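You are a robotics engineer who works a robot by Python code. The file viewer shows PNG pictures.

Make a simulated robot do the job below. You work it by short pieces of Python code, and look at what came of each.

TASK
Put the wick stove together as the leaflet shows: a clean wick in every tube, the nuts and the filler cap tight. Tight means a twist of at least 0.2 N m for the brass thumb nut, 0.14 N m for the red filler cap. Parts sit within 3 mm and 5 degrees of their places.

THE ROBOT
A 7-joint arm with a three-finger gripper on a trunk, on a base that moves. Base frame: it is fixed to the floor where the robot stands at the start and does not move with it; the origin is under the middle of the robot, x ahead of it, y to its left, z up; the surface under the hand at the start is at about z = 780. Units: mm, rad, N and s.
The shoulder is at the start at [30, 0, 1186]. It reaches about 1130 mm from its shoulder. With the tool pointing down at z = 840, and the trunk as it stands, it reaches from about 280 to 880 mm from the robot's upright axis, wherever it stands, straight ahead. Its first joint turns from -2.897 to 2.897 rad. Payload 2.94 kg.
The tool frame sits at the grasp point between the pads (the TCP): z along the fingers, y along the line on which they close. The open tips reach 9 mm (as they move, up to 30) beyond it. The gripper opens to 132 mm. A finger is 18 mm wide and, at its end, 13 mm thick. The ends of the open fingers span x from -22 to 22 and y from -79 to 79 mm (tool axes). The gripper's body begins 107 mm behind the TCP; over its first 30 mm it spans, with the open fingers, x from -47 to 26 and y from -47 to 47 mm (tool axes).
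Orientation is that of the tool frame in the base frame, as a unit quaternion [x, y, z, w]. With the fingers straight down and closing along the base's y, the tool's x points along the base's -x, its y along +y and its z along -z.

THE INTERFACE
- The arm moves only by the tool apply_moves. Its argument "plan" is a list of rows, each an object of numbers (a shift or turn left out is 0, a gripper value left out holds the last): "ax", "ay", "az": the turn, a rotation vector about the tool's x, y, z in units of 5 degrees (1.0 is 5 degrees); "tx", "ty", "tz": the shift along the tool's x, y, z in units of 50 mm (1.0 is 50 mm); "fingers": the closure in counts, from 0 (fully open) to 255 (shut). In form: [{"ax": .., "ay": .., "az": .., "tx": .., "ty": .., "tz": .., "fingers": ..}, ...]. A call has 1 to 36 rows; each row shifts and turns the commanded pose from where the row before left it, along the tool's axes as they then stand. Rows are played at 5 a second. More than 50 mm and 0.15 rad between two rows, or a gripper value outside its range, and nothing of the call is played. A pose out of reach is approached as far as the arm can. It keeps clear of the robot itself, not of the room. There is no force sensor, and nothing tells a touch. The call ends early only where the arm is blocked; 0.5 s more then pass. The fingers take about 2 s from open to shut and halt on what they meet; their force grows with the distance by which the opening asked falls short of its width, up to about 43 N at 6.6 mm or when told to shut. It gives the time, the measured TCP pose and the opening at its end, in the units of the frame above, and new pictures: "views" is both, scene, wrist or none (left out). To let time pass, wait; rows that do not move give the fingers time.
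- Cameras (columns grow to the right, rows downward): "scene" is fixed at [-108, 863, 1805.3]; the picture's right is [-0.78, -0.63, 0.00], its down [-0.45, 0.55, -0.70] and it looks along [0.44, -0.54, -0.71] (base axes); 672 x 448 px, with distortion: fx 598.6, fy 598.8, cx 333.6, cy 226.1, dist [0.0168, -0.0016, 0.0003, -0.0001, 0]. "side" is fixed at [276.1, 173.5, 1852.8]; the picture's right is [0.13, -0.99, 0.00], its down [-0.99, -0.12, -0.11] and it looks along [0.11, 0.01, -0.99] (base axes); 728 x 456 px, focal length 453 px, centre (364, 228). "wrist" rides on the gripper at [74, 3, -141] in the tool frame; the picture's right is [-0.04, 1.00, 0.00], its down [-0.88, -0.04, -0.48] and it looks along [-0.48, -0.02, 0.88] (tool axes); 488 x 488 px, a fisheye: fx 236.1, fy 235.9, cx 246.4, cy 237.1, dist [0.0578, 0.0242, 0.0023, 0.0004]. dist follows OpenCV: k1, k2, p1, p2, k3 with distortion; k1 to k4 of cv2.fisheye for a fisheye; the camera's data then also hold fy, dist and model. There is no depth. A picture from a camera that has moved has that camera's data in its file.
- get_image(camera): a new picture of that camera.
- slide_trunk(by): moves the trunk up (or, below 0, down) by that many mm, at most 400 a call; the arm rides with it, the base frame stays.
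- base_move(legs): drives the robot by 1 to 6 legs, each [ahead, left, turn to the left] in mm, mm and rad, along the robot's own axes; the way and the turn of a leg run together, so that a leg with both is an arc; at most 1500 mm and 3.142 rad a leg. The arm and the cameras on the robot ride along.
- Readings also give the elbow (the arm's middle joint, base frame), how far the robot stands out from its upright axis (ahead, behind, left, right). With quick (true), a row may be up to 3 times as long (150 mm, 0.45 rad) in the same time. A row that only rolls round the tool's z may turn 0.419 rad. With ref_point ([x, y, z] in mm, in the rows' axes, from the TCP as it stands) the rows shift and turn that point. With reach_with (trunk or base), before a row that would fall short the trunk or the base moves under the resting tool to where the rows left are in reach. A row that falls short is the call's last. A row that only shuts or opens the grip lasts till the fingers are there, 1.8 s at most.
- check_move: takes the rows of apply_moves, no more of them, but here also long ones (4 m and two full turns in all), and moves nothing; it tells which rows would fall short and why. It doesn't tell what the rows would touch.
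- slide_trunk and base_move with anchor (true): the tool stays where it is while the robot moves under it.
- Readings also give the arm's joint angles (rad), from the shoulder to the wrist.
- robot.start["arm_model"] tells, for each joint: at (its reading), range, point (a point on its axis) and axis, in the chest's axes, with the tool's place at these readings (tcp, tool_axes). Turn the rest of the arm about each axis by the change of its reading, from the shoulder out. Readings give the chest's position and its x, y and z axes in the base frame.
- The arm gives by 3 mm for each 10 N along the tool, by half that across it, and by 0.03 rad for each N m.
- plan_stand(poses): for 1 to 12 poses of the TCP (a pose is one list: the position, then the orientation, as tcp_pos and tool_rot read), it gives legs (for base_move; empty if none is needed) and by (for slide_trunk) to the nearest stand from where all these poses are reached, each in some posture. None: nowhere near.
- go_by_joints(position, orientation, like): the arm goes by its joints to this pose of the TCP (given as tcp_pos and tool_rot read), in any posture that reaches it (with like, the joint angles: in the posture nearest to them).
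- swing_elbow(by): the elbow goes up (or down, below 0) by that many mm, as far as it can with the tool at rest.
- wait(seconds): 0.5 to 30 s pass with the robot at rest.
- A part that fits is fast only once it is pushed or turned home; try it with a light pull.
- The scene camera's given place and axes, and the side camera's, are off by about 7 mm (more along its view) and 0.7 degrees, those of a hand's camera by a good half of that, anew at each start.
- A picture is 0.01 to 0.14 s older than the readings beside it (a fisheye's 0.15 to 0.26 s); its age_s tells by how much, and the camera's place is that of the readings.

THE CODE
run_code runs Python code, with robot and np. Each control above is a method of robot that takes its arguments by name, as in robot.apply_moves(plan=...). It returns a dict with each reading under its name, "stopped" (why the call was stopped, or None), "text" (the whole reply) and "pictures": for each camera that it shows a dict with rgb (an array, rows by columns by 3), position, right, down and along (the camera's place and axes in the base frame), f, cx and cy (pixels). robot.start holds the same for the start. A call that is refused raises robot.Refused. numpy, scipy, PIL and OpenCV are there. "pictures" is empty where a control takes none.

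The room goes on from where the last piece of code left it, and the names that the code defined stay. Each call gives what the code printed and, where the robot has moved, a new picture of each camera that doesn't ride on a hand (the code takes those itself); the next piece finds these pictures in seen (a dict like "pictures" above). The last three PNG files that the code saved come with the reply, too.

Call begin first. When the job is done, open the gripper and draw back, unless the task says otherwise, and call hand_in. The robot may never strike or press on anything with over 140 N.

Request:
begin()

```text
The code runs in /workdir/runs/start0.
time_s: 0.0
tcp_pos: [494.6, -56.6, 1118.9]
tool_rot: [0.0, 1.0, 0.0, -0.001]
gripper_width: 132.0
joint angles: [0.122, -0.012, 0.368, 1.873, 0.0, 0.913, -0.122]
elbow: [140.6, -11.9, 1606.0]
trunk travel left (down, up): [-250.0, 290.0]
robot x, y, heading: [-1.6, 3.8, 0.003]
stands out: [550.0, 270.0, 271.0, 270.0]
chest position: [2.9, -0.2, 1188.5]
chest axes: [[1.0, 0.0, -0.0017], [0.0, 1.0, -0.0003], [0.0017, 0.0003, 1.0]]
at 0 s; pictures: scene, side
```

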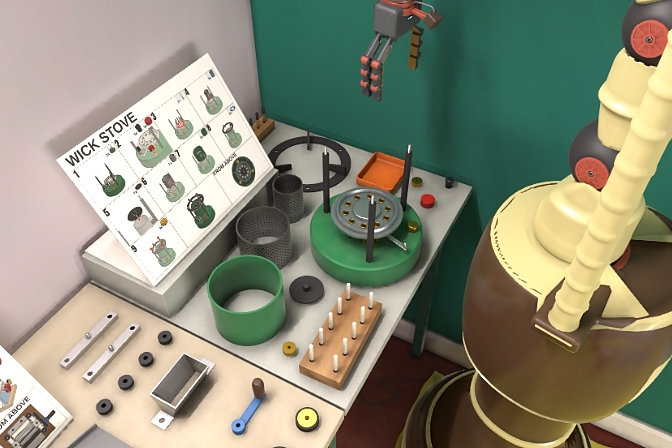

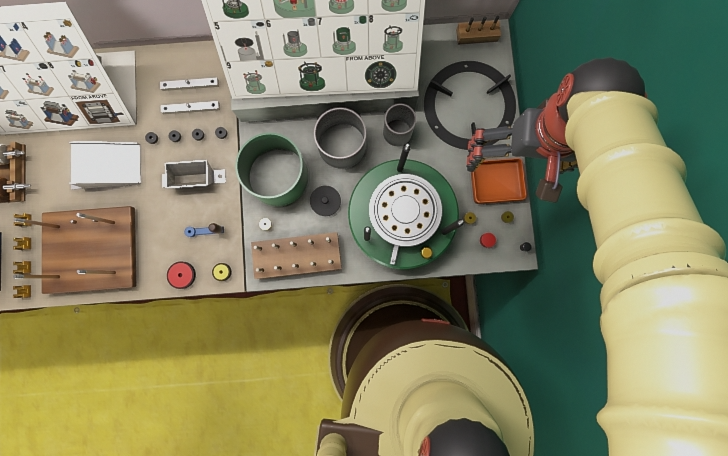

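```python
import numpy as np, cv2, json
from PIL import Image
print(robot.start.keys())
print(robot.start['text'])
print(robot.start['arm_model'])
r=robot.get_image(camera='wrist')
print(r.keys(), r['text'])
for k,v in r['pictures'].items():
    print(k,{a:b for a,b in v.items() if a!='rgb'})
Image.fromarray(r['pictures']['wrist']['rgb']).resize((976,976),Image.LANCZOS).save('w.png')
P=robot.start['pictures']
for k,v in P.items():
    print(k,{a:b for a,b in v.items() if a!='rgb'})
Image.fromarray(P['scene']['rgb'][40:300,40:300]).resize((1040,1040),Image.LANCZOS).save('a.png')
Image.fromarray(P['side']['rgb'][0:310,200:560]).resize((1260,1085),Image.LANCZOS).save('b.png')
```

```text
dict_keys(['stopped', 'text', 'time_s', 'tcp_pos', 'tool_rot', 'gripper_width', 'joint angles', 'elbow', 'trunk travel left (down, up)', 'robot x, y, heading', 'stands out', 'chest position', 'chest axes', 'pictures', 'arm_model'])
time_s: 0.0
tcp_pos: [494.6, -56.6, 1118.9]
tool_rot: [0.0, 1.0, 0.0, -0.001]
gripper_width: 132.0
joint angles: [0.122, -0.012, 0.368, 1.873, 0.0, 0.913, -0.122]
elbow: [140.6, -11.9, 1606.0]
trunk travel left (down, up): [-250.0, 290.0]
robot x, y, heading: [-1.6, 3.8, 0.003]
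stands out: [550.0, 270.0, 271.0, 270.0]
chest position: [2.9, -0.2, 1188.5]
chest axes: [[1.0, 0.0, -0.0017], [0.0, 1.0, -0.0003], [0.0017, 0.0003, 1.0]]
{'at': [0.12147, -0.01204, 0.36757, 1.87204, 0.00017, 0.91351, -0.12147], 'range': [[-2.86234, 2.86234], [-1.46608, 2.05949], [-0.45379, 1.65806], [0.03491, 2.56563], [-2.86234, 2.86234], [-2.00713, 2.00713], [-3.00197, 3.00197]], 'point': [[28.3, -0.3, -179.9], [28.0, -0.3, -1.9], [24.9, -0.1, 221.7], [140.5, -14.3, 417.1], [269.7, -30.0, 369.6], [490.6, -56.9, 198.6], [490.8, -56.9, 128.6]], 'axis': [[0.0017, 0.0003, -1.0], [0.1211, 0.9926, 0.0005], [0.1211, 0.9926, 0.0005], [0.1211, 0.9926, 0.0005], [0.7872, -0.0958, -0.6092], [0.1212, 0.9926, 0.0006], [0.0023, 0.0003, -1.0]], 'slides': [False, False, False, False, False, False, False], 'tcp': [491.3, -56.8, -69.4], 'tool_axes': [[-1.0, 0.0, -0.0023], [0.0, 1.0, 0.0003], [0.0023, 0.0003, -1.0]]}
dict_keys(['stopped', 'text', 'taken', 'pictures']) taken
wrist {'position': array([ 420.1,  -53.5, 1261.7]), 'right': array([ 0.0444,  0.9991, -0.0012]), 'down': array([ 0.8796, -0.0384,  0.4742]), 'along': array([ 0.4736, -0.0221, -0.8804]), 'f': 236.1, 'cx': 246.4, 'cy': 237.1, 'fy': 235.9, 'dist': array([0.0578, 0.0242, 0.0023, 0.0004]), 'model': 'fisheye', 'age_s': 0.222}
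scene {'position': array([-108. ,  863. , 1805.3]), 'right': array([-0.7757, -0.6311,  0.    ]), 'down': array([-0.4512,  0.5546, -0.6992]), 'along': array([ 0.4412, -0.5423, -0.715 ]), 'f': 598.6, 'cx': 333.6, 'cy': 226.1, 'fy': 598.8, 'dist': array([ 0.0168, -0.0016,  0.0003, -0.0001,  0.    ]), 'model': 'radial', 'age_s': 0.021}
wrist {'position': array([ 420.1,  -53.5, 1261.7]), 'right': array([ 0.0444,  0.9991, -0.0012]), 'down': array([ 0.8796, -0.0384,  0.4742]), 'along': array([ 0.4736, -0.0221, -0.8804]), 'f': 236.1, 'cx': 246.4, 'cy': 237.1, 'fy': 235.9, 'dist': array([0.0578, 0.0242, 0.0023, 0.0004]), 'model': 'fisheye', 'age_s': 0.222}
side {'position': array([ 276.1,  173.5, 1852.8]), 'right': array([ 0.1256, -0.9921,  0.    ]), 'down': array([-0.986 , -0.1248, -0.1108]), 'along': array([ 0.1099,  0.0139, -0.9938]), 'f': 453.2, 'cx': 364.0, 'cy': 228.0, 'age_s': 0.041}
at 0 s; pictures: w.png, a.png, b.png
```

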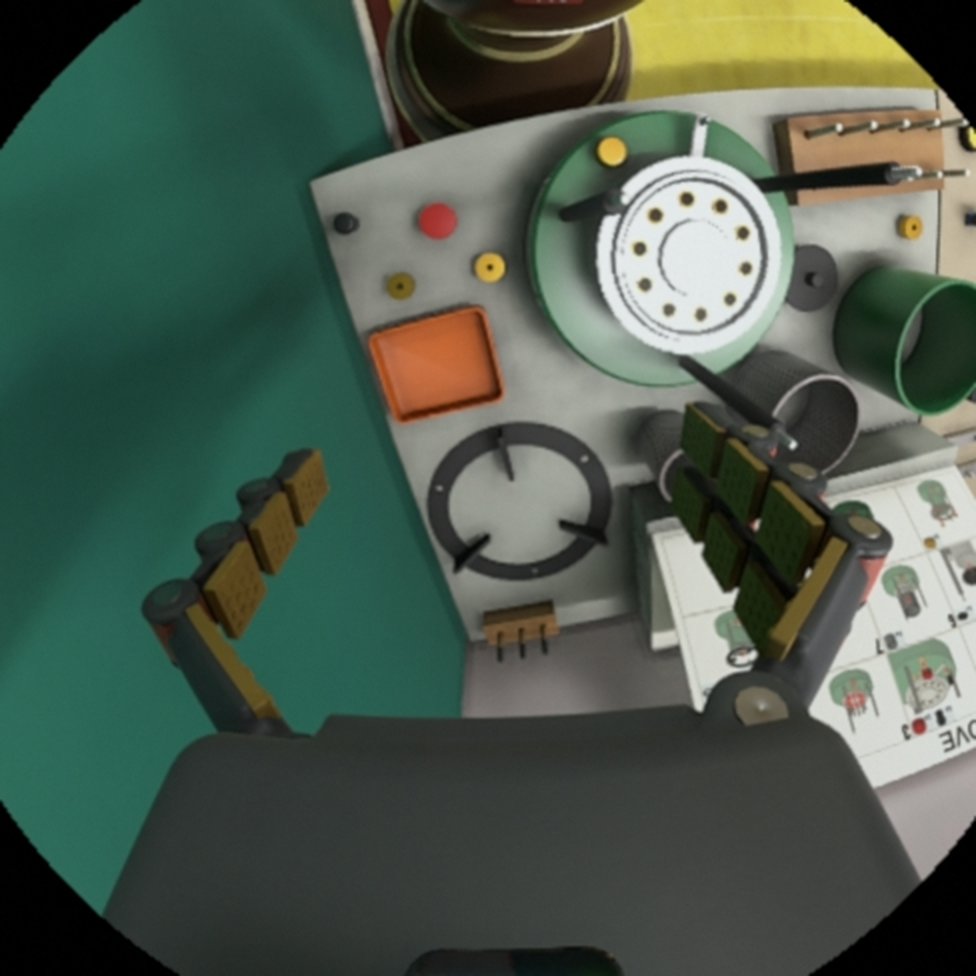

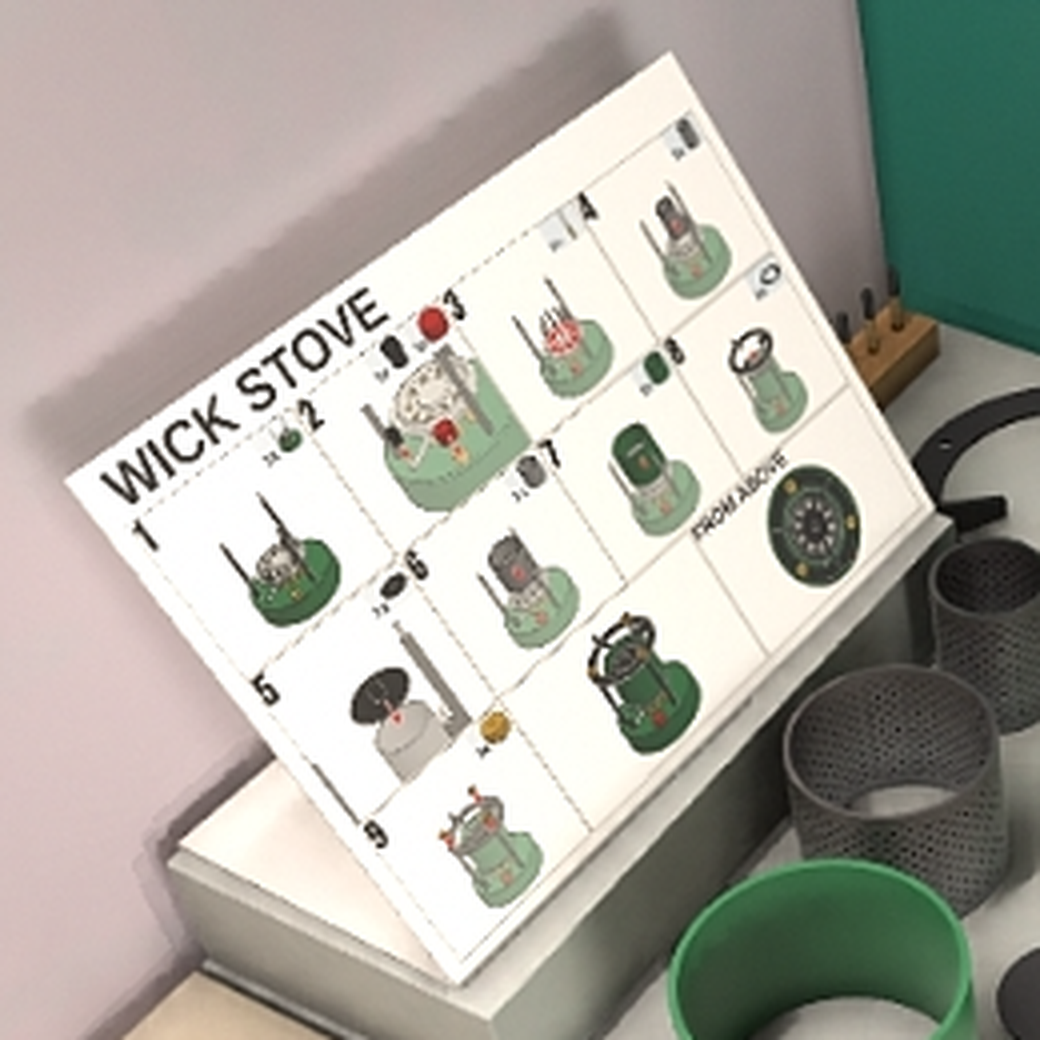

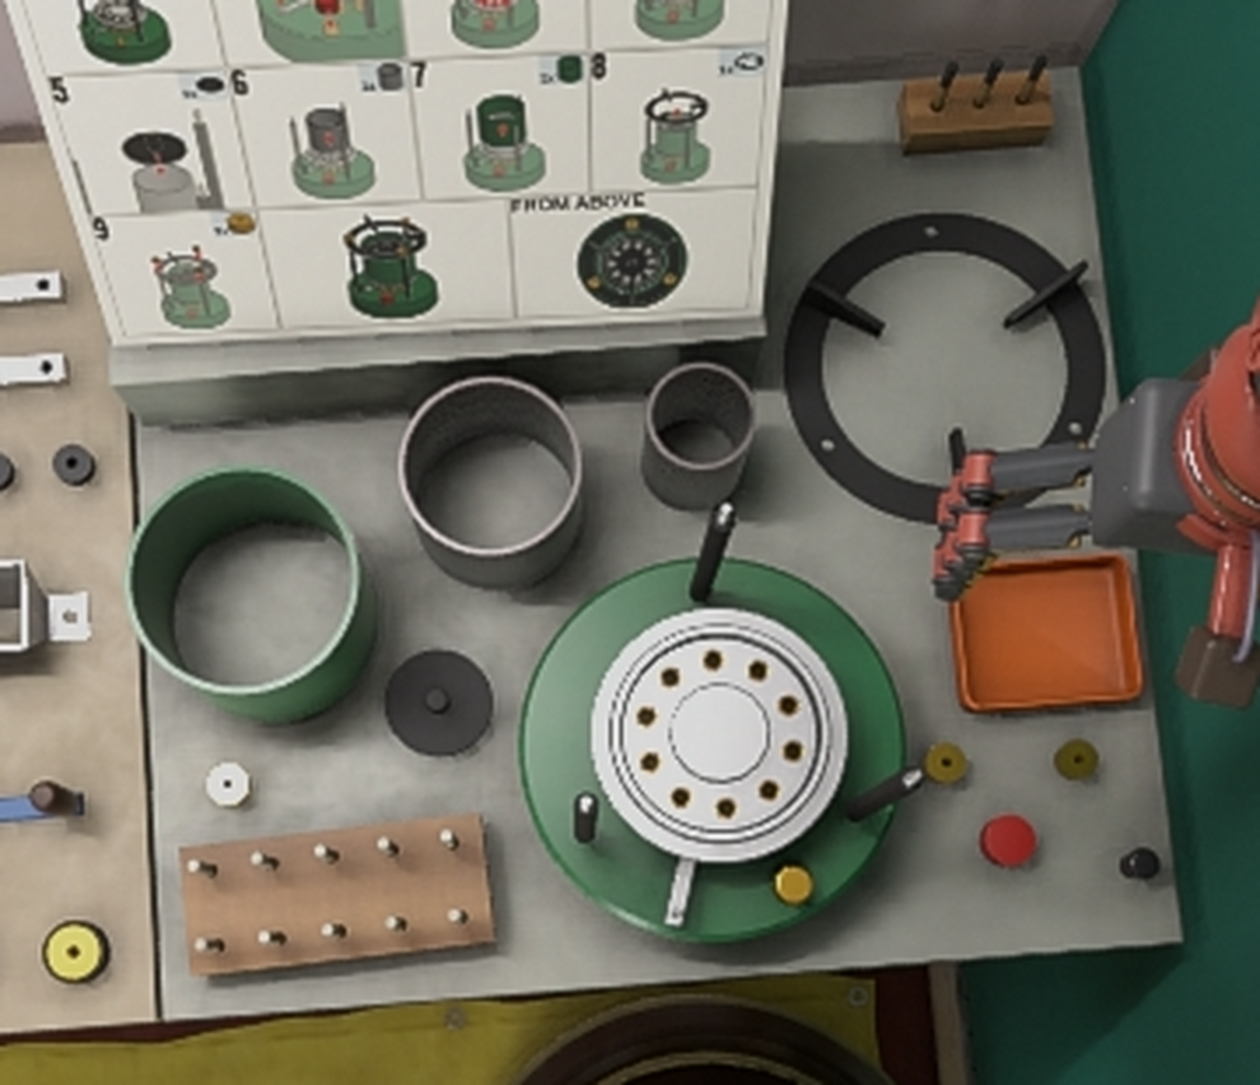

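```python
from scipy.spatial.transform import Rotation as Rot, Slerp
from scipy.optimize import least_squares
import time, pickle
np.set_printoptions(precision=2,suppress=True,linewidth=160)
def camR(c):
    M=np.array([c['right'],c['down'],c['along']],float).T
    U,S,Vt=np.linalg.svd(M); return U@Vt
def KD(c):
    K=np.array([[c['f'],0,c['cx']],[0,c.get('fy',c['f']),c['cy']],[0,0,1.]])
    return K,np.array(c.get('dist',np.zeros(5)),float)
def proj(c,X):
    X=np.atleast_2d(np.array(X,float)); p=(X-c['position'])@camR(c); K,D=KD(c)
    if c.get('model')=='fisheye':
        r=np.hypot(p[:,0],p[:,1]); th=np.arctan2(r,p[:,2])
        td=th*(1+D[0]*th**2+D[1]*th**4+D[2]*th**6+D[3]*th**8)
        s=td/np.maximum(r,1e-9)
        return np.c_[K[0,0]*p[:,0]*s+K[0,2],K[1,1]*p[:,1]*s+K[1,2]]
    return cv2.projectPoints(p.reshape(-1,1,3),np.zeros(3),np.zeros(3),K,D)[0].reshape(-1,2)
def rays(c,uv):
    uv=np.atleast_2d(np.array(uv,float)); K,D=KD(c)
    if c.get('model')=='fisheye':
        x=(uv[:,0]-K[0,2])/K[0,0]; y=(uv[:,1]-K[1,2])/K[1,1]; td=np.hypot(x,y); th=td.copy()
        for _ in range(20):
            f=th*(1+D[0]*th**2+D[1]*th**4+D[2]*th**6+D[3]*th**8)-td
            th-=f/(1+3*D[0]*th**2+5*D[1]*th**4+7*D[2]*th**6+9*D[3]*th**8)
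        s=np.sin(th)/np.maximum(td,1e-9); d=np.c_[x*s,y*s,np.cos(th)]
    else:
        p=cv2.undistortPoints(uv.reshape(-1,1,2),K,D).reshape(-1,2); d=np.c_[p,np.ones(len(p))]
        d/=np.linalg.norm(d,axis=1)[:,None]
    return d@camR(c).T
def onz(c,uv,z):
    d=rays(c,uv); t=(z-c['position'][2])/d[:,2]; return c['position']+d*t[:,None]
def tri(obs):
    A=np.zeros((3,3)); b=np.zeros(3)
    for c,uv in obs:
        d=rays(c,uv)[0]; M=np.eye(3)-np.outer(d,d); A+=M; b+=M@c['position']
    X=np.linalg.solve(A,b)
    return X,[float(np.linalg.norm(proj(c,X)[0]-uv)) for c,uv in obs]
sc,sd,w0=P['scene'],P['side'],P['wrist']
def bs(x,y): return (200+(x+.5)/3.5-.5,(y+.5)/3.5-.5)
items={'post_far':((325,150),bs(725,512),(793/2,443/2)),
'post_R':((410,147),bs(915,777),(612/2,200/2)),
'post_L':((372,197),bs(585,800),(915/2,173/2)),
'cap':((428,199),bs(1008,838),(437/2,220/2)),
'knob':((450,180),bs(1141,862),(343/2,223/2)),
'filler':((413,226),bs(793,884),(612/2,150/2)),
'nut1':((289,346),bs(228,783),(911/2,227/2)),
'nut2':((417,180),bs(1077,758),(400/2,286/2)),
'disc':((307,284),bs(437,699),(815/2,279/2)),
'burner':((367,208),bs(720,733),(697/2,257/2)),
'corner':((473,186),bs(1182,940),(311/2,182/2)),
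}
for k,(a,b,c) in items.items():
    print(k,*tri([(sc,a),(sd,b),(w0,c)]))
# leaflet corners
def as_(x,y): return (40+x/4,40+y/4)
print(tri([(sc,as_(458,985)),(sd,bs(112,347))]))
print(tri([(sc,as_(935,510)),(sd,bs(762,316))]))
print(tri([(sc,as_(815,525)),(sd,bs(632,260))]))
print(tri([(sc,as_(382,692)),(sd,bs(155,147))]))
print(tri([(sc,as_(295,590)),(sd,bs(125,30))]))
```

```text
post_far [ 526.7   120.74 1032.85] [3.036907759226107, 2.7734907647419353, 2.768524101477453]
post_R [ 398.55    3.45 1029.96] [4.4522386428451135, 4.0016718607754544, 5.071985738499691]
post_L [ 366.26  175.46 1031.7 ] [3.6062701705193887, 2.4864575658250945, 4.127947669308565]
cap [ 396.84 -104.49  807.05] [4.665495336888835, 3.291145215857644, 2.3293423510167792]
knob [ 390.56 -191.69  811.96] [5.208993919703096, 3.6887554395013327, 2.591517145764307]
filler [346.38  41.73 861.28] [4.2282277405659, 2.4311294129420946, 2.7482367038159854]
nut1 [375.56 414.41 797.94] [2.4347430290228593, 2.615453112798467, 1.9957554378058058]
nut2 [ 454.95 -143.32  810.87] [4.490430385394221, 3.1909179762305118, 2.2698344659950767]
disc [446.   281.18 808.59] [2.8863007724713756, 2.9574151195819725, 2.034033288782237]
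burner [429.47  99.43 908.04] [3.3228767608565706, 2.9288580375216897, 2.6118328549031005]
corner [ 344.38 -229.16  790.3 ] [5.864074666376837, 3.24655586787276, 3.7260322741622462]
(array([630.81, 513.67, 884.22]), [1.1102851124712245, 1.0171082033114571])
(array([698.55, 105.67, 886.17]), [2.423572602351419, 2.649594310525237])
(array([706.31, 191.23, 926.86]), [2.371025101415037, 2.5793905866871265])
(array([ 706.26,  466.37, 1002.48]), [1.1615561430461923, 1.1908639895911435])
(array([ 742.62,  474.27, 1053.56]), [1.7092197312815385, 1.8370209967157134])
at 0 s; pictures: none, as the robot has not moved
```

```python
ST={'last':robot.start,'cp':np.array(robot.start['tcp_pos'],float),'cR':Rot.from_quat(robot.start['tool_rot']),'f':0}
LOG=[]
def mpos(): return np.array(ST['last']['tcp_pos'],float)
def mrot(): return Rot.from_quat(ST['last']['tool_rot'])
R0=Rot.from_quat([0,1,0,0])
def RD(yaw=0,pitch=0,roll=0):
    # yaw about base z (deg, ccw from above); pitch>0: fingers tip away from the camera side (towards -tool x)
    return Rot.from_euler('z',yaw,degrees=True)*Rot.from_euler('y',-pitch,degrees=True)*Rot.from_euler('x',roll,degrees=True)*R0
def mkrows(p0,Ra,p1,Rb,step=45,astep=0.14,fingers=None):
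    p0=np.array(p0,float);p1=np.array(p1,float)
    rv=(Ra.inv()*Rb).as_rotvec()
    n=int(max(1,np.ceil(np.linalg.norm(p1-p0)/step-1e-6),np.ceil(np.linalg.norm(rv)/astep-1e-6)))
    rows=[];Rc=Ra
    for i in range(n):
        t=Rc.inv().apply((p1-p0)/n)/50; a=np.degrees(rv/n)/5
        row=dict(ax=float(a[0]),ay=float(a[1]),az=float(a[2]),tx=float(t[0]),ty=float(t[1]),tz=float(t[2]))
        if fingers is not None: row['fingers']=fingers
        rows.append(row); Rc=Rc*Rot.from_rotvec(rv/n)
    return rows
def status(r=None):
    r=r or ST['last']
    print('t',r['time_s'],'tcp',r['tcp_pos'],'rot',r['tool_rot'],'w',r['gripper_width'],'j',r['joint angles'],'stop',r['stopped'])
def chk(p,R):
    return robot.check_move(plan=mkrows(mpos(),mrot(),p,R,step=150,astep=0.4))['text']
print(chk([560,290,1130],RD(9,45)))
print(chk([494,290,1180],RD(9,45)))
```

```text
every row is in reach
every row is in reach
at 0 s; pictures: scene, side
```

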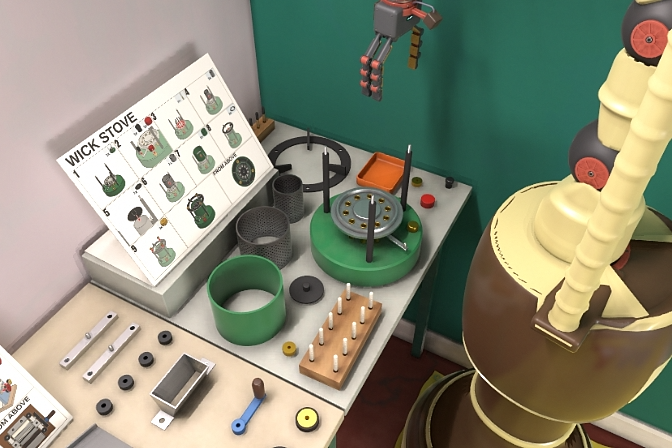

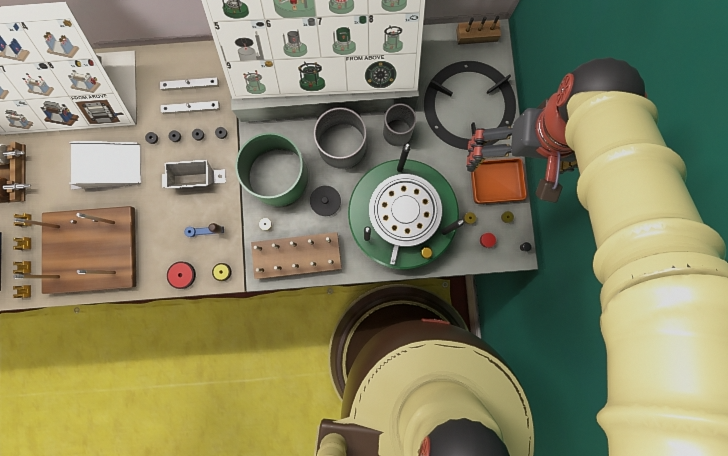

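```python
def play(rows,views=None,**kw):
    r=None
    for i in range(0,len(rows),36):
        a=dict(plan=rows[i:i+36],**kw)
        if views: a['views']=views
        r=robot.apply_moves(**a); ST['last']=r
        for row in rows[i:i+36]:
            ST['cp']=ST['cp']+ST['cR'].apply(np.array([row.get('tx',0),row.get('ty',0),row.get('tz',0)])*50)
            ST['cR']=ST['cR']*Rot.from_rotvec(np.radians(5*np.array([row.get('ax',0),row.get('ay',0),row.get('az',0)])))
            if 'fingers' in row: ST['f']=row['fingers']
        LOG.append((r['time_s'],ST['cp'].copy(),r['tcp_pos'],r['gripper_width'],r['stopped']))
        if r['stopped']:
            print('STOPPED',r['text']); ST['cp']=mpos(); ST['cR']=mrot(); raise RuntimeError('stopped')
    return r
def err():
    return mpos()-ST['cp'], np.degrees((mrot()*ST['cR'].inv()).as_rotvec())
def goto(p,R=None,step=45,astep=0.14,fingers=None,v=True,**kw):
    R=ST['cR'] if R is None else R
    r=play(mkrows(ST['cp'],ST['cR'],p,R,step,astep,fingers),**kw)
    if v: e=err(); print('t',r['time_s'],'tcp',r['tcp_pos'],'err',e[0],e[1],'w',r['gripper_width'])
    return r
PICS={}
def snap(name=None,cam='wrist'):
    c=robot.get_image(camera=cam)['pictures'][cam]
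    c=dict(c); c['tcp']=mpos(); c['rot']=mrot().as_quat(); c['w']=ST['last']['gripper_width']; c['cp']=ST['cp'].copy()
    if name: PICS[name]=c
    return c
def save(img,fn,s=2,box=None,rot=False):
    if isinstance(img,dict): img=img['rgb']
    if box: img=img[box[1]:box[3],box[0]:box[2]]
    im=Image.fromarray(np.ascontiguousarray(img)); im=im.resize((int(im.width*s),int(im.height*s)),Image.BICUBIC)
    if rot: im=im.rotate(180)
    im.save(fn)
def rectify(c,O,U,V,w,h,s):
    # plane picture: O = centre, U right, V down (unit), w,h in mm, s px/mm
    xs=(np.arange(int(w*s))+.5)/s-w/2; ys=(np.arange(int(h*s))+.5)/s-h/2
    X,Y=np.meshgrid(xs,ys); Pw=np.array(O,float)+X[...,None]*np.array(U,float)+Y[...,None]*np.array(V,float)
    uv=proj(c,Pw.reshape(-1,3)).reshape(*X.shape,2).astype(np.float32)
    return cv2.remap(c['rgb'],uv[...,0],uv[...,1],cv2.INTER_CUBIC)
goto([494,100,1180],RD(5,10))
r=goto([600,300,1130],RD(9,45)); print(r['text'])
robot.wait(seconds=0.5)
c=snap('leaf0'); save(c,'w.png',2,rot=True)
```

```text
t 2.2 tcp [492.6, 100.3, 1178.8] err [-1.4  0.3 -1.2] [-0.09 -0.34  0.17] w 132.0
t 4.0 tcp [599.6, 301.3, 1127.7] err [-0.4  1.3 -2.3] [-0.35  0.02 -0.08] w 132.0
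time_s: 4.0
tcp_pos: [599.6, 301.3, 1127.7]
tool_rot: [-0.073, 0.921, 0.027, 0.381]
gripper_width: 132.0
joint angles: [-0.62, -0.216, 0.899, 1.59, -1.175, 0.353, 1.489]
elbow: [130.8, 73.6, 1549.1]
joints allow a turn about the tool's z of: [2.094, -4.887]
trunk travel left (down, up): [-250.0, 290.0]
robot x, y, heading: [-1.6, 3.8, 0.003]
stands out: [624.0, 270.0, 385.0, 270.0]
chest position: [2.2, 1.1, 1188.0]
chest axes: [[1.0, -0.0001, -0.0015], [0.0001, 1.0, -0.0014], [0.0015, 0.0014, 1.0]]
at 4 s; pictures: scene, side, w.png
```

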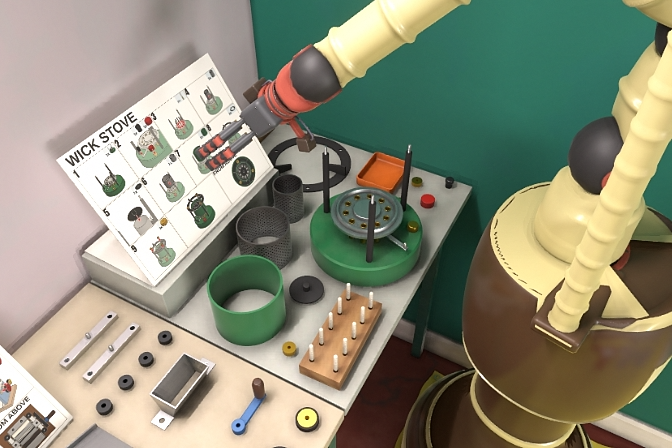

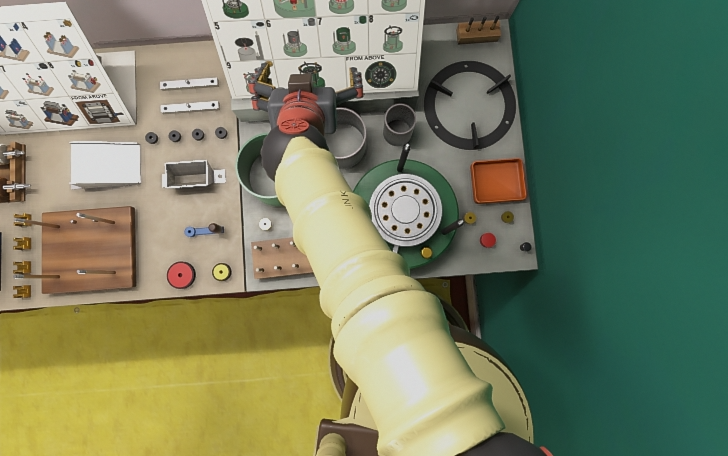

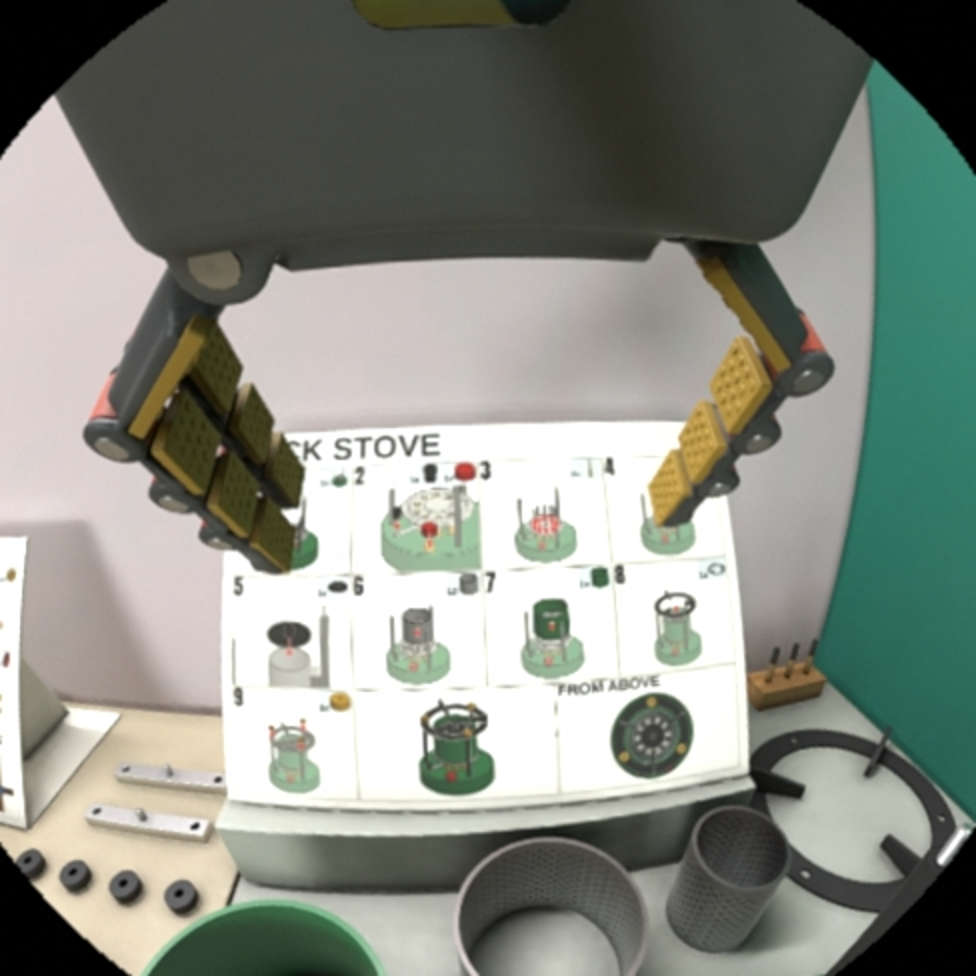

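```python
def rw(x,y,s=2): return (487-((x+.5)/s-.5),487-((y+.5)/s-.5))
c=PICS['leaf0']
pts=[]
for a,b,d in [((458,985),(112,347),(225,800)),((935,510),(762,316),(750,772)),((815,525),(632,260),(652,735)),((382,692),(155,147),(289,633))]:
    X,e=tri([(sc,as_(*a)),(sd,bs(*b)),(c,rw(*d))]);print(X,e);pts.append(X)
for a,d in [((432,322),(465,470)),((670,52),(706,421)),((655,367),(600,577))]:
    X,e=tri([(sc,as_(*a)),(c,rw(*d))]);print(X,e);pts.append(X)
pts=np.array(pts); O=pts.mean(0); n=np.linalg.svd(pts-O)[2][2]; n*=np.sign(n[2]); print(O,n,(pts-O)@n)
LU=np.cross([0,0,1],n); LU/=np.linalg.norm(LU); LV=np.cross(LU,n); print(LU,LV)
LO,Ln=O,n
print((mpos()-O)@n, (pts-O)@LU,(pts-O)@LV)
```

```text
[634.53 512.58 880.49] [1.488740503518678, 1.6640247176801553, 2.3057043392996524]
[700.65 107.62 883.62] [3.3961084804711823, 1.9728952631934313, 3.5807274027975673]
[706.47 193.51 925.66] [2.89995087499377, 2.4923994002568017, 3.2260207476838505]
[710.35 464.83 996.77] [1.0558411554647424, 2.433289054040326, 2.0911748646685977]
[ 793.35  337.54 1100.23] [1.8958002843477122, 2.4644717069529176]
[ 845.48  133.22 1134.56] [4.779580919737726, 6.038613851213432]
[ 757.23  237.44 1031.54] [1.9802181796959903, 2.9314291913703765]
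[735.44 283.82 993.27] [-0.85 -0.13  0.51] [-1.06 -3.15  2.08 -0.38 -1.99 -2.4   6.91]
[ 0.15 -0.99  0.  ] [-0.5  -0.08 -0.86]
181.67398978413414 [-241.37  168.93   84.91 -182.73  -44.37  165.48   49.14] [ 130.28  125.42   79.7    -4.29 -125.33 -165.42  -40.36]
at 4 s; pictures: none, as the robot has not moved
```

```python
goto(LO+LU*(-50)+LV*(-130)+Ln*55,RD(9,50))
robot.wait(seconds=0.5)
c=snap('leaf1'); save(c,'w.png',2,rot=True)
Image.fromarray(rectify(c,LO+LU*(-40)+LV*(-40),LU,LV,330,220,4)).save('a.png')
```

```text
t 5.8 tcp [744.3, 335.7, 1133.6] err [-2.01 -0.36  0.41] [-0.29  0.14 -0.27] w 132.0
at 6 s; pictures: scene, side, w.png, a.png
```

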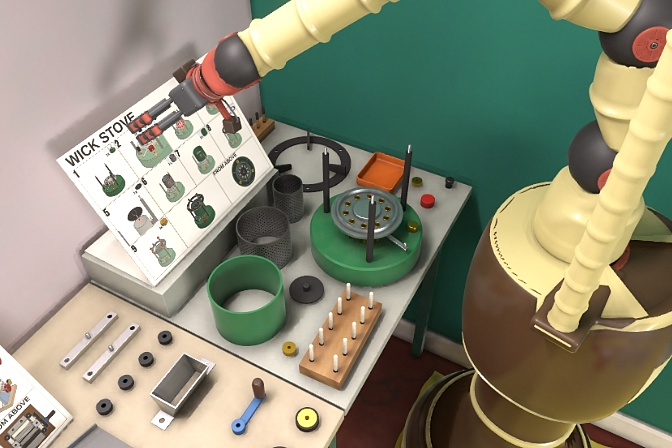

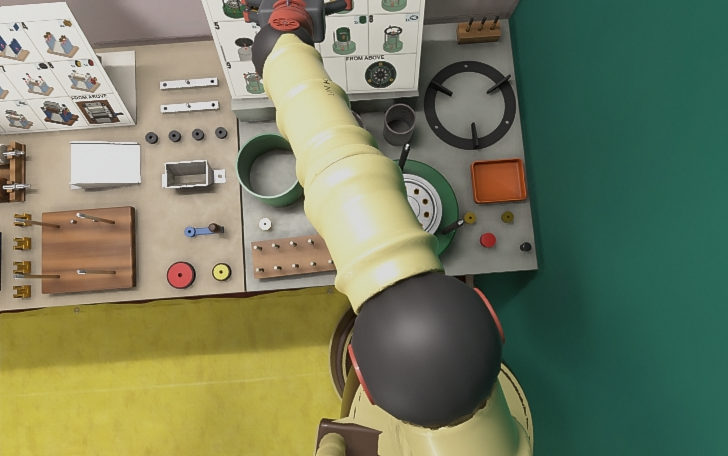

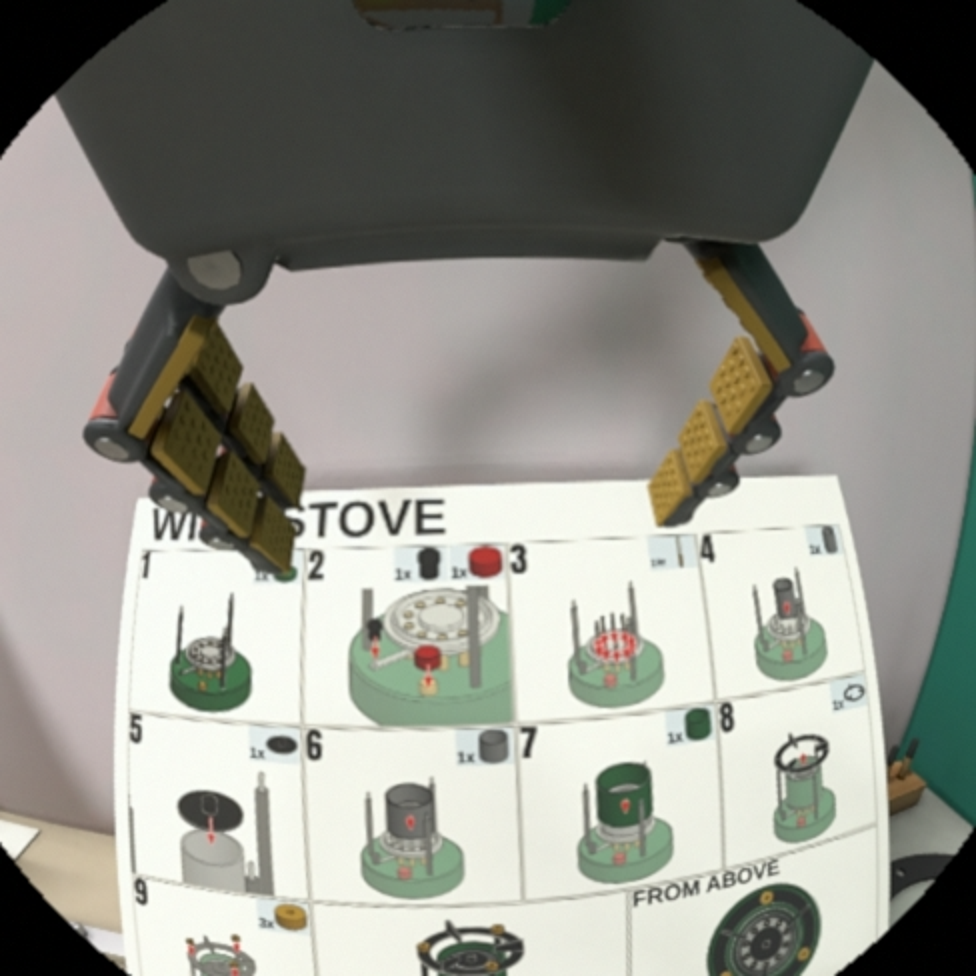

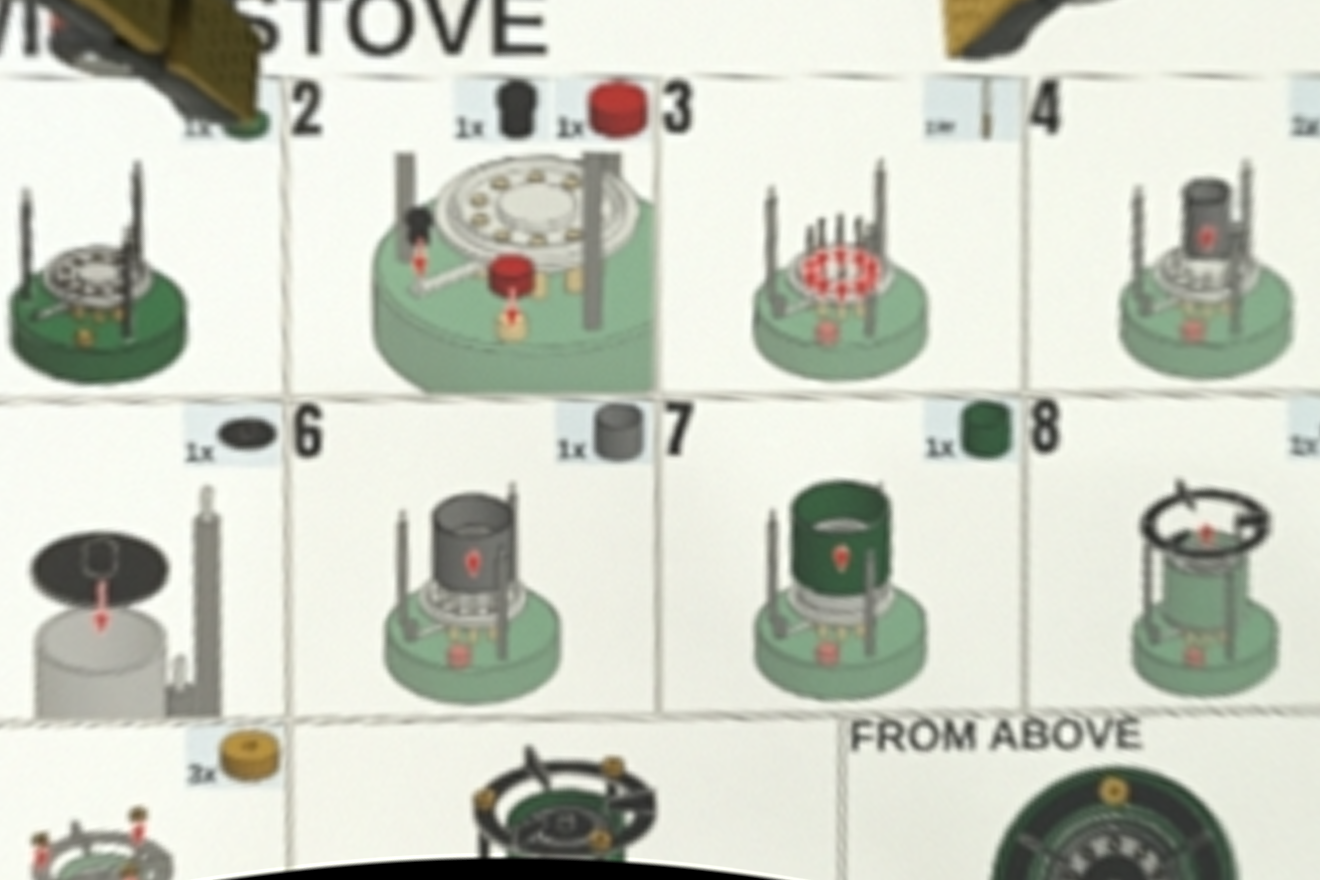

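```python
goto(LO+LU*(30)+LV*(-110)+Ln*42,RD(9,55))
robot.wait(seconds=0.5)
c=snap('leaf2')
Image.fromarray(rectify(c,LO+LU*(0)+LV*(-85),LU,LV,200,100,7)).save('a.png')
goto(LO+LU*(-30)+LV*(20)+Ln*50,RD(9,45))
robot.wait(seconds=0.5)
c=snap('leaf3'); save(c,'w.png',2,rot=True)
Image.fromarray(rectify(c,LO+LU*(-35)+LV*(75),LU,LV,400,130,4)).save('b.png')
```

```text
t 7.9 tcp [758.5, 257.1, 1111.1] err [-0.91 -0.03  1.74] [-0.1   0.06  0.13] w 132.0
t 9.7 tcp [677.3, 305.1, 1001.3] err [-0.99 -0.35 -0.13] [-0.17 -0.32 -0.14] w 132.0
at 10 s; pictures: scene, side, a.png, w.png, b.png
```

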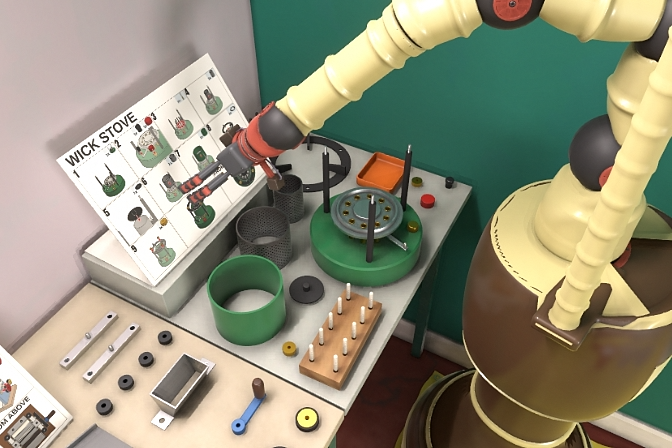

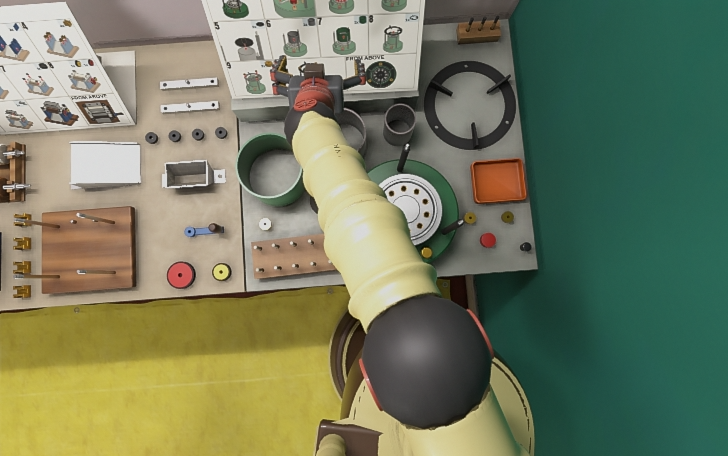

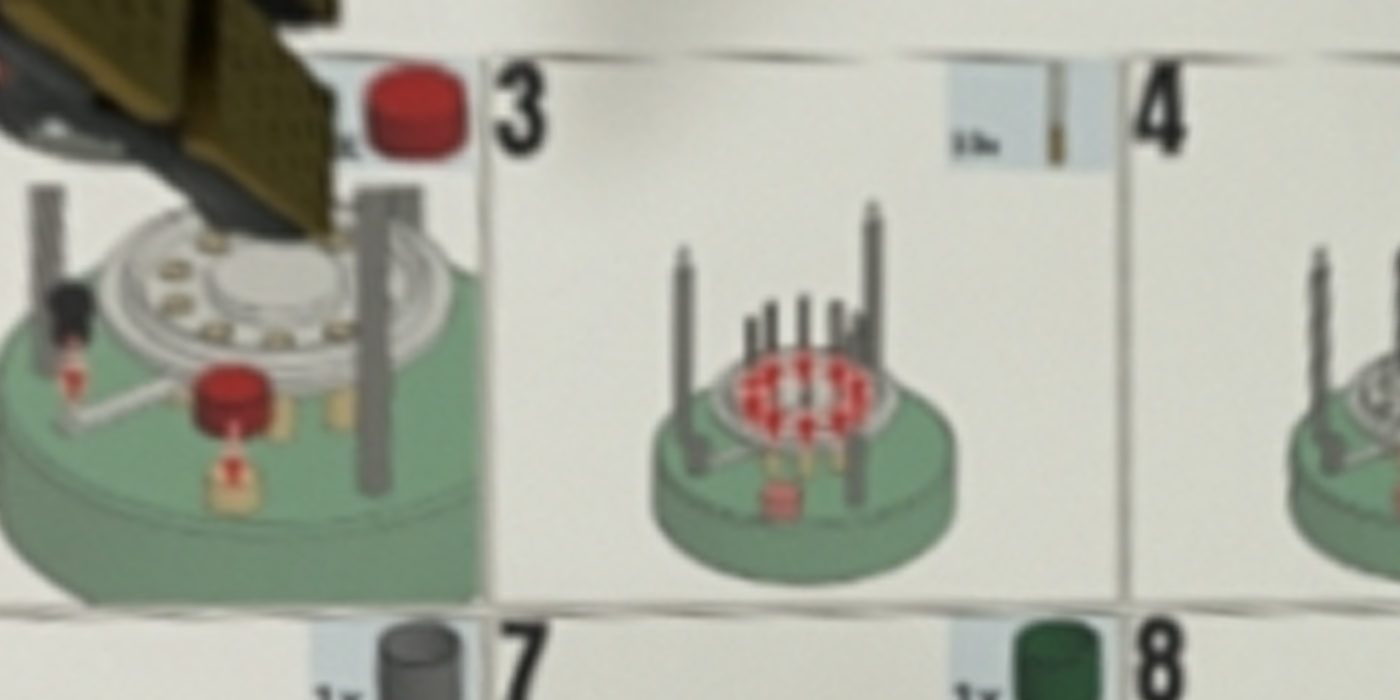

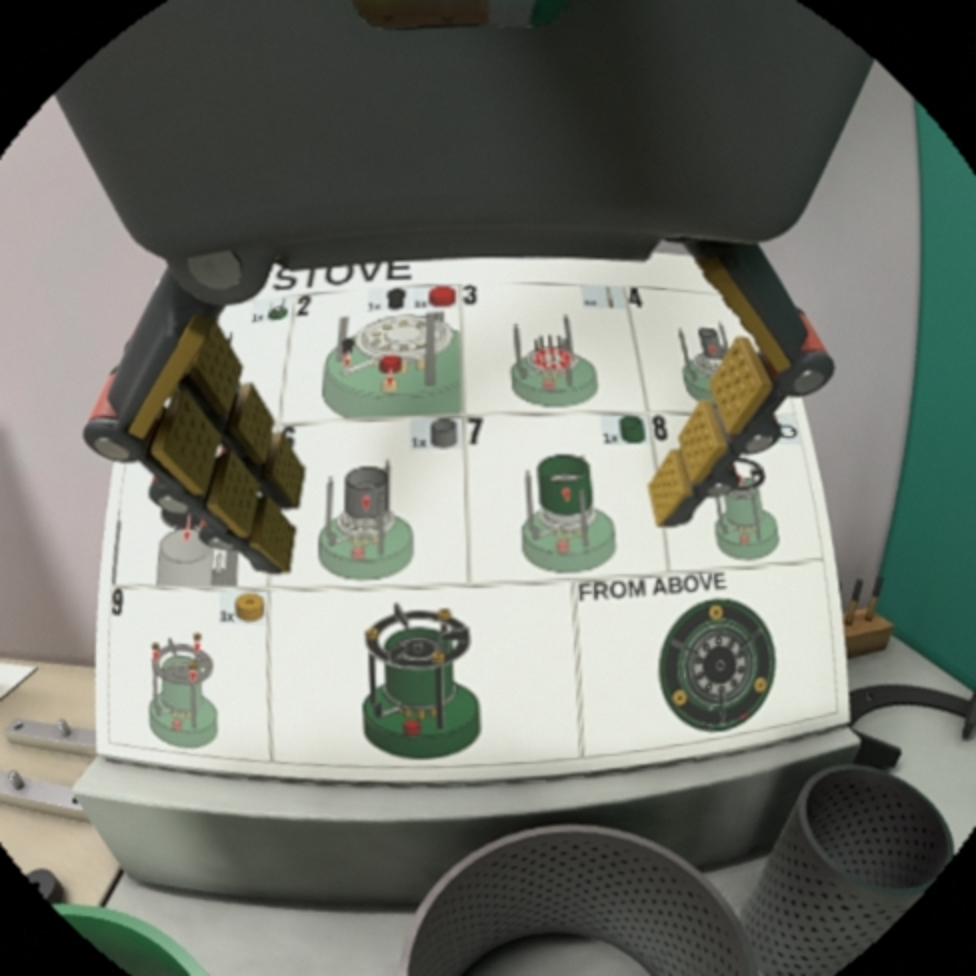

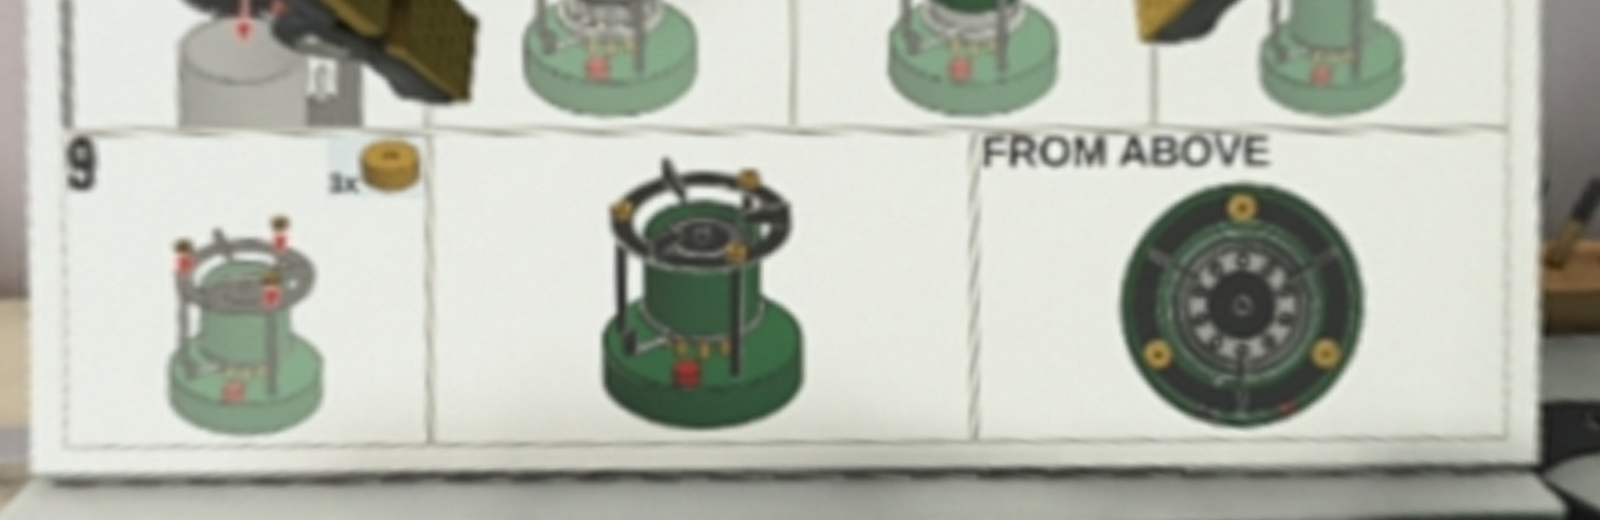

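```python
goto([600,300,1130],RD(9,30))
goto([430,300,1100],RD(0,0))
def shot(name,p,R,**kw):
    r=goto(p,R,**kw); ST['last']=robot.wait(seconds=0.5); c=snap(name); print(name,ST['last']['joint angles'],mpos()-ST['cp']); return c
c=shot('s0',[400,330,980],RD(0,-10)); save(c,'a.png',2,rot=True)
goto([400,330,1080])
c=shot('s1',[450,100,1075],RD(0,-10)); save(c,'b.png',2,rot=True)
c=shot('s2',[450,-80,1075],RD(0,-10)); save(c,'w.png',2,rot=True)
```

```text
t 11.5 tcp [599.1, 299.4, 1131.4] err [-0.9 -0.6  1.4] [ 0.05 -0.13  0.16] w 132.0
t 12.9 tcp [427.7, 299.0, 1100.0] err [-2.3 -1.   0. ] [-0.11 -0.11  0.  ] w 132.0
t 14.0 tcp [399.7, 330.1, 978.4] err [-0.3  0.1 -1.6] [-0.23  0.1   0.02] w 132.0
s0 [-0.67, 0.276, 0.469, 1.74, 0.15, 0.799, 0.559] [-0.7 -0.2 -1.7]
t 16.1 tcp [400.3, 330.4, 1079.8] err [ 0.3  0.4 -0.2] [-0.12 -0.02 -0.1 ] w 132.0
t 17.9 tcp [449.3, 99.8, 1076.3] err [-0.7 -0.2  1.3] [ 0.23  0.1  -0.02] w 132.0
s1 [-0.209, 0.047, 0.422, 1.871, 0.042, 0.972, 0.183] [-0.5 -0.4  1.2]
t 20.4 tcp [450.1, -80.2, 1074.4] err [ 0.1 -0.2 -0.6] [-0.23  0.1   0.02] w 132.0
s2 [0.169, 0.037, 0.431, 1.876, -0.037, 0.969, -0.145] [-0.2  0.2 -0.1]
at 21 s; pictures: scene, side, a.png, b.png, w.png
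```

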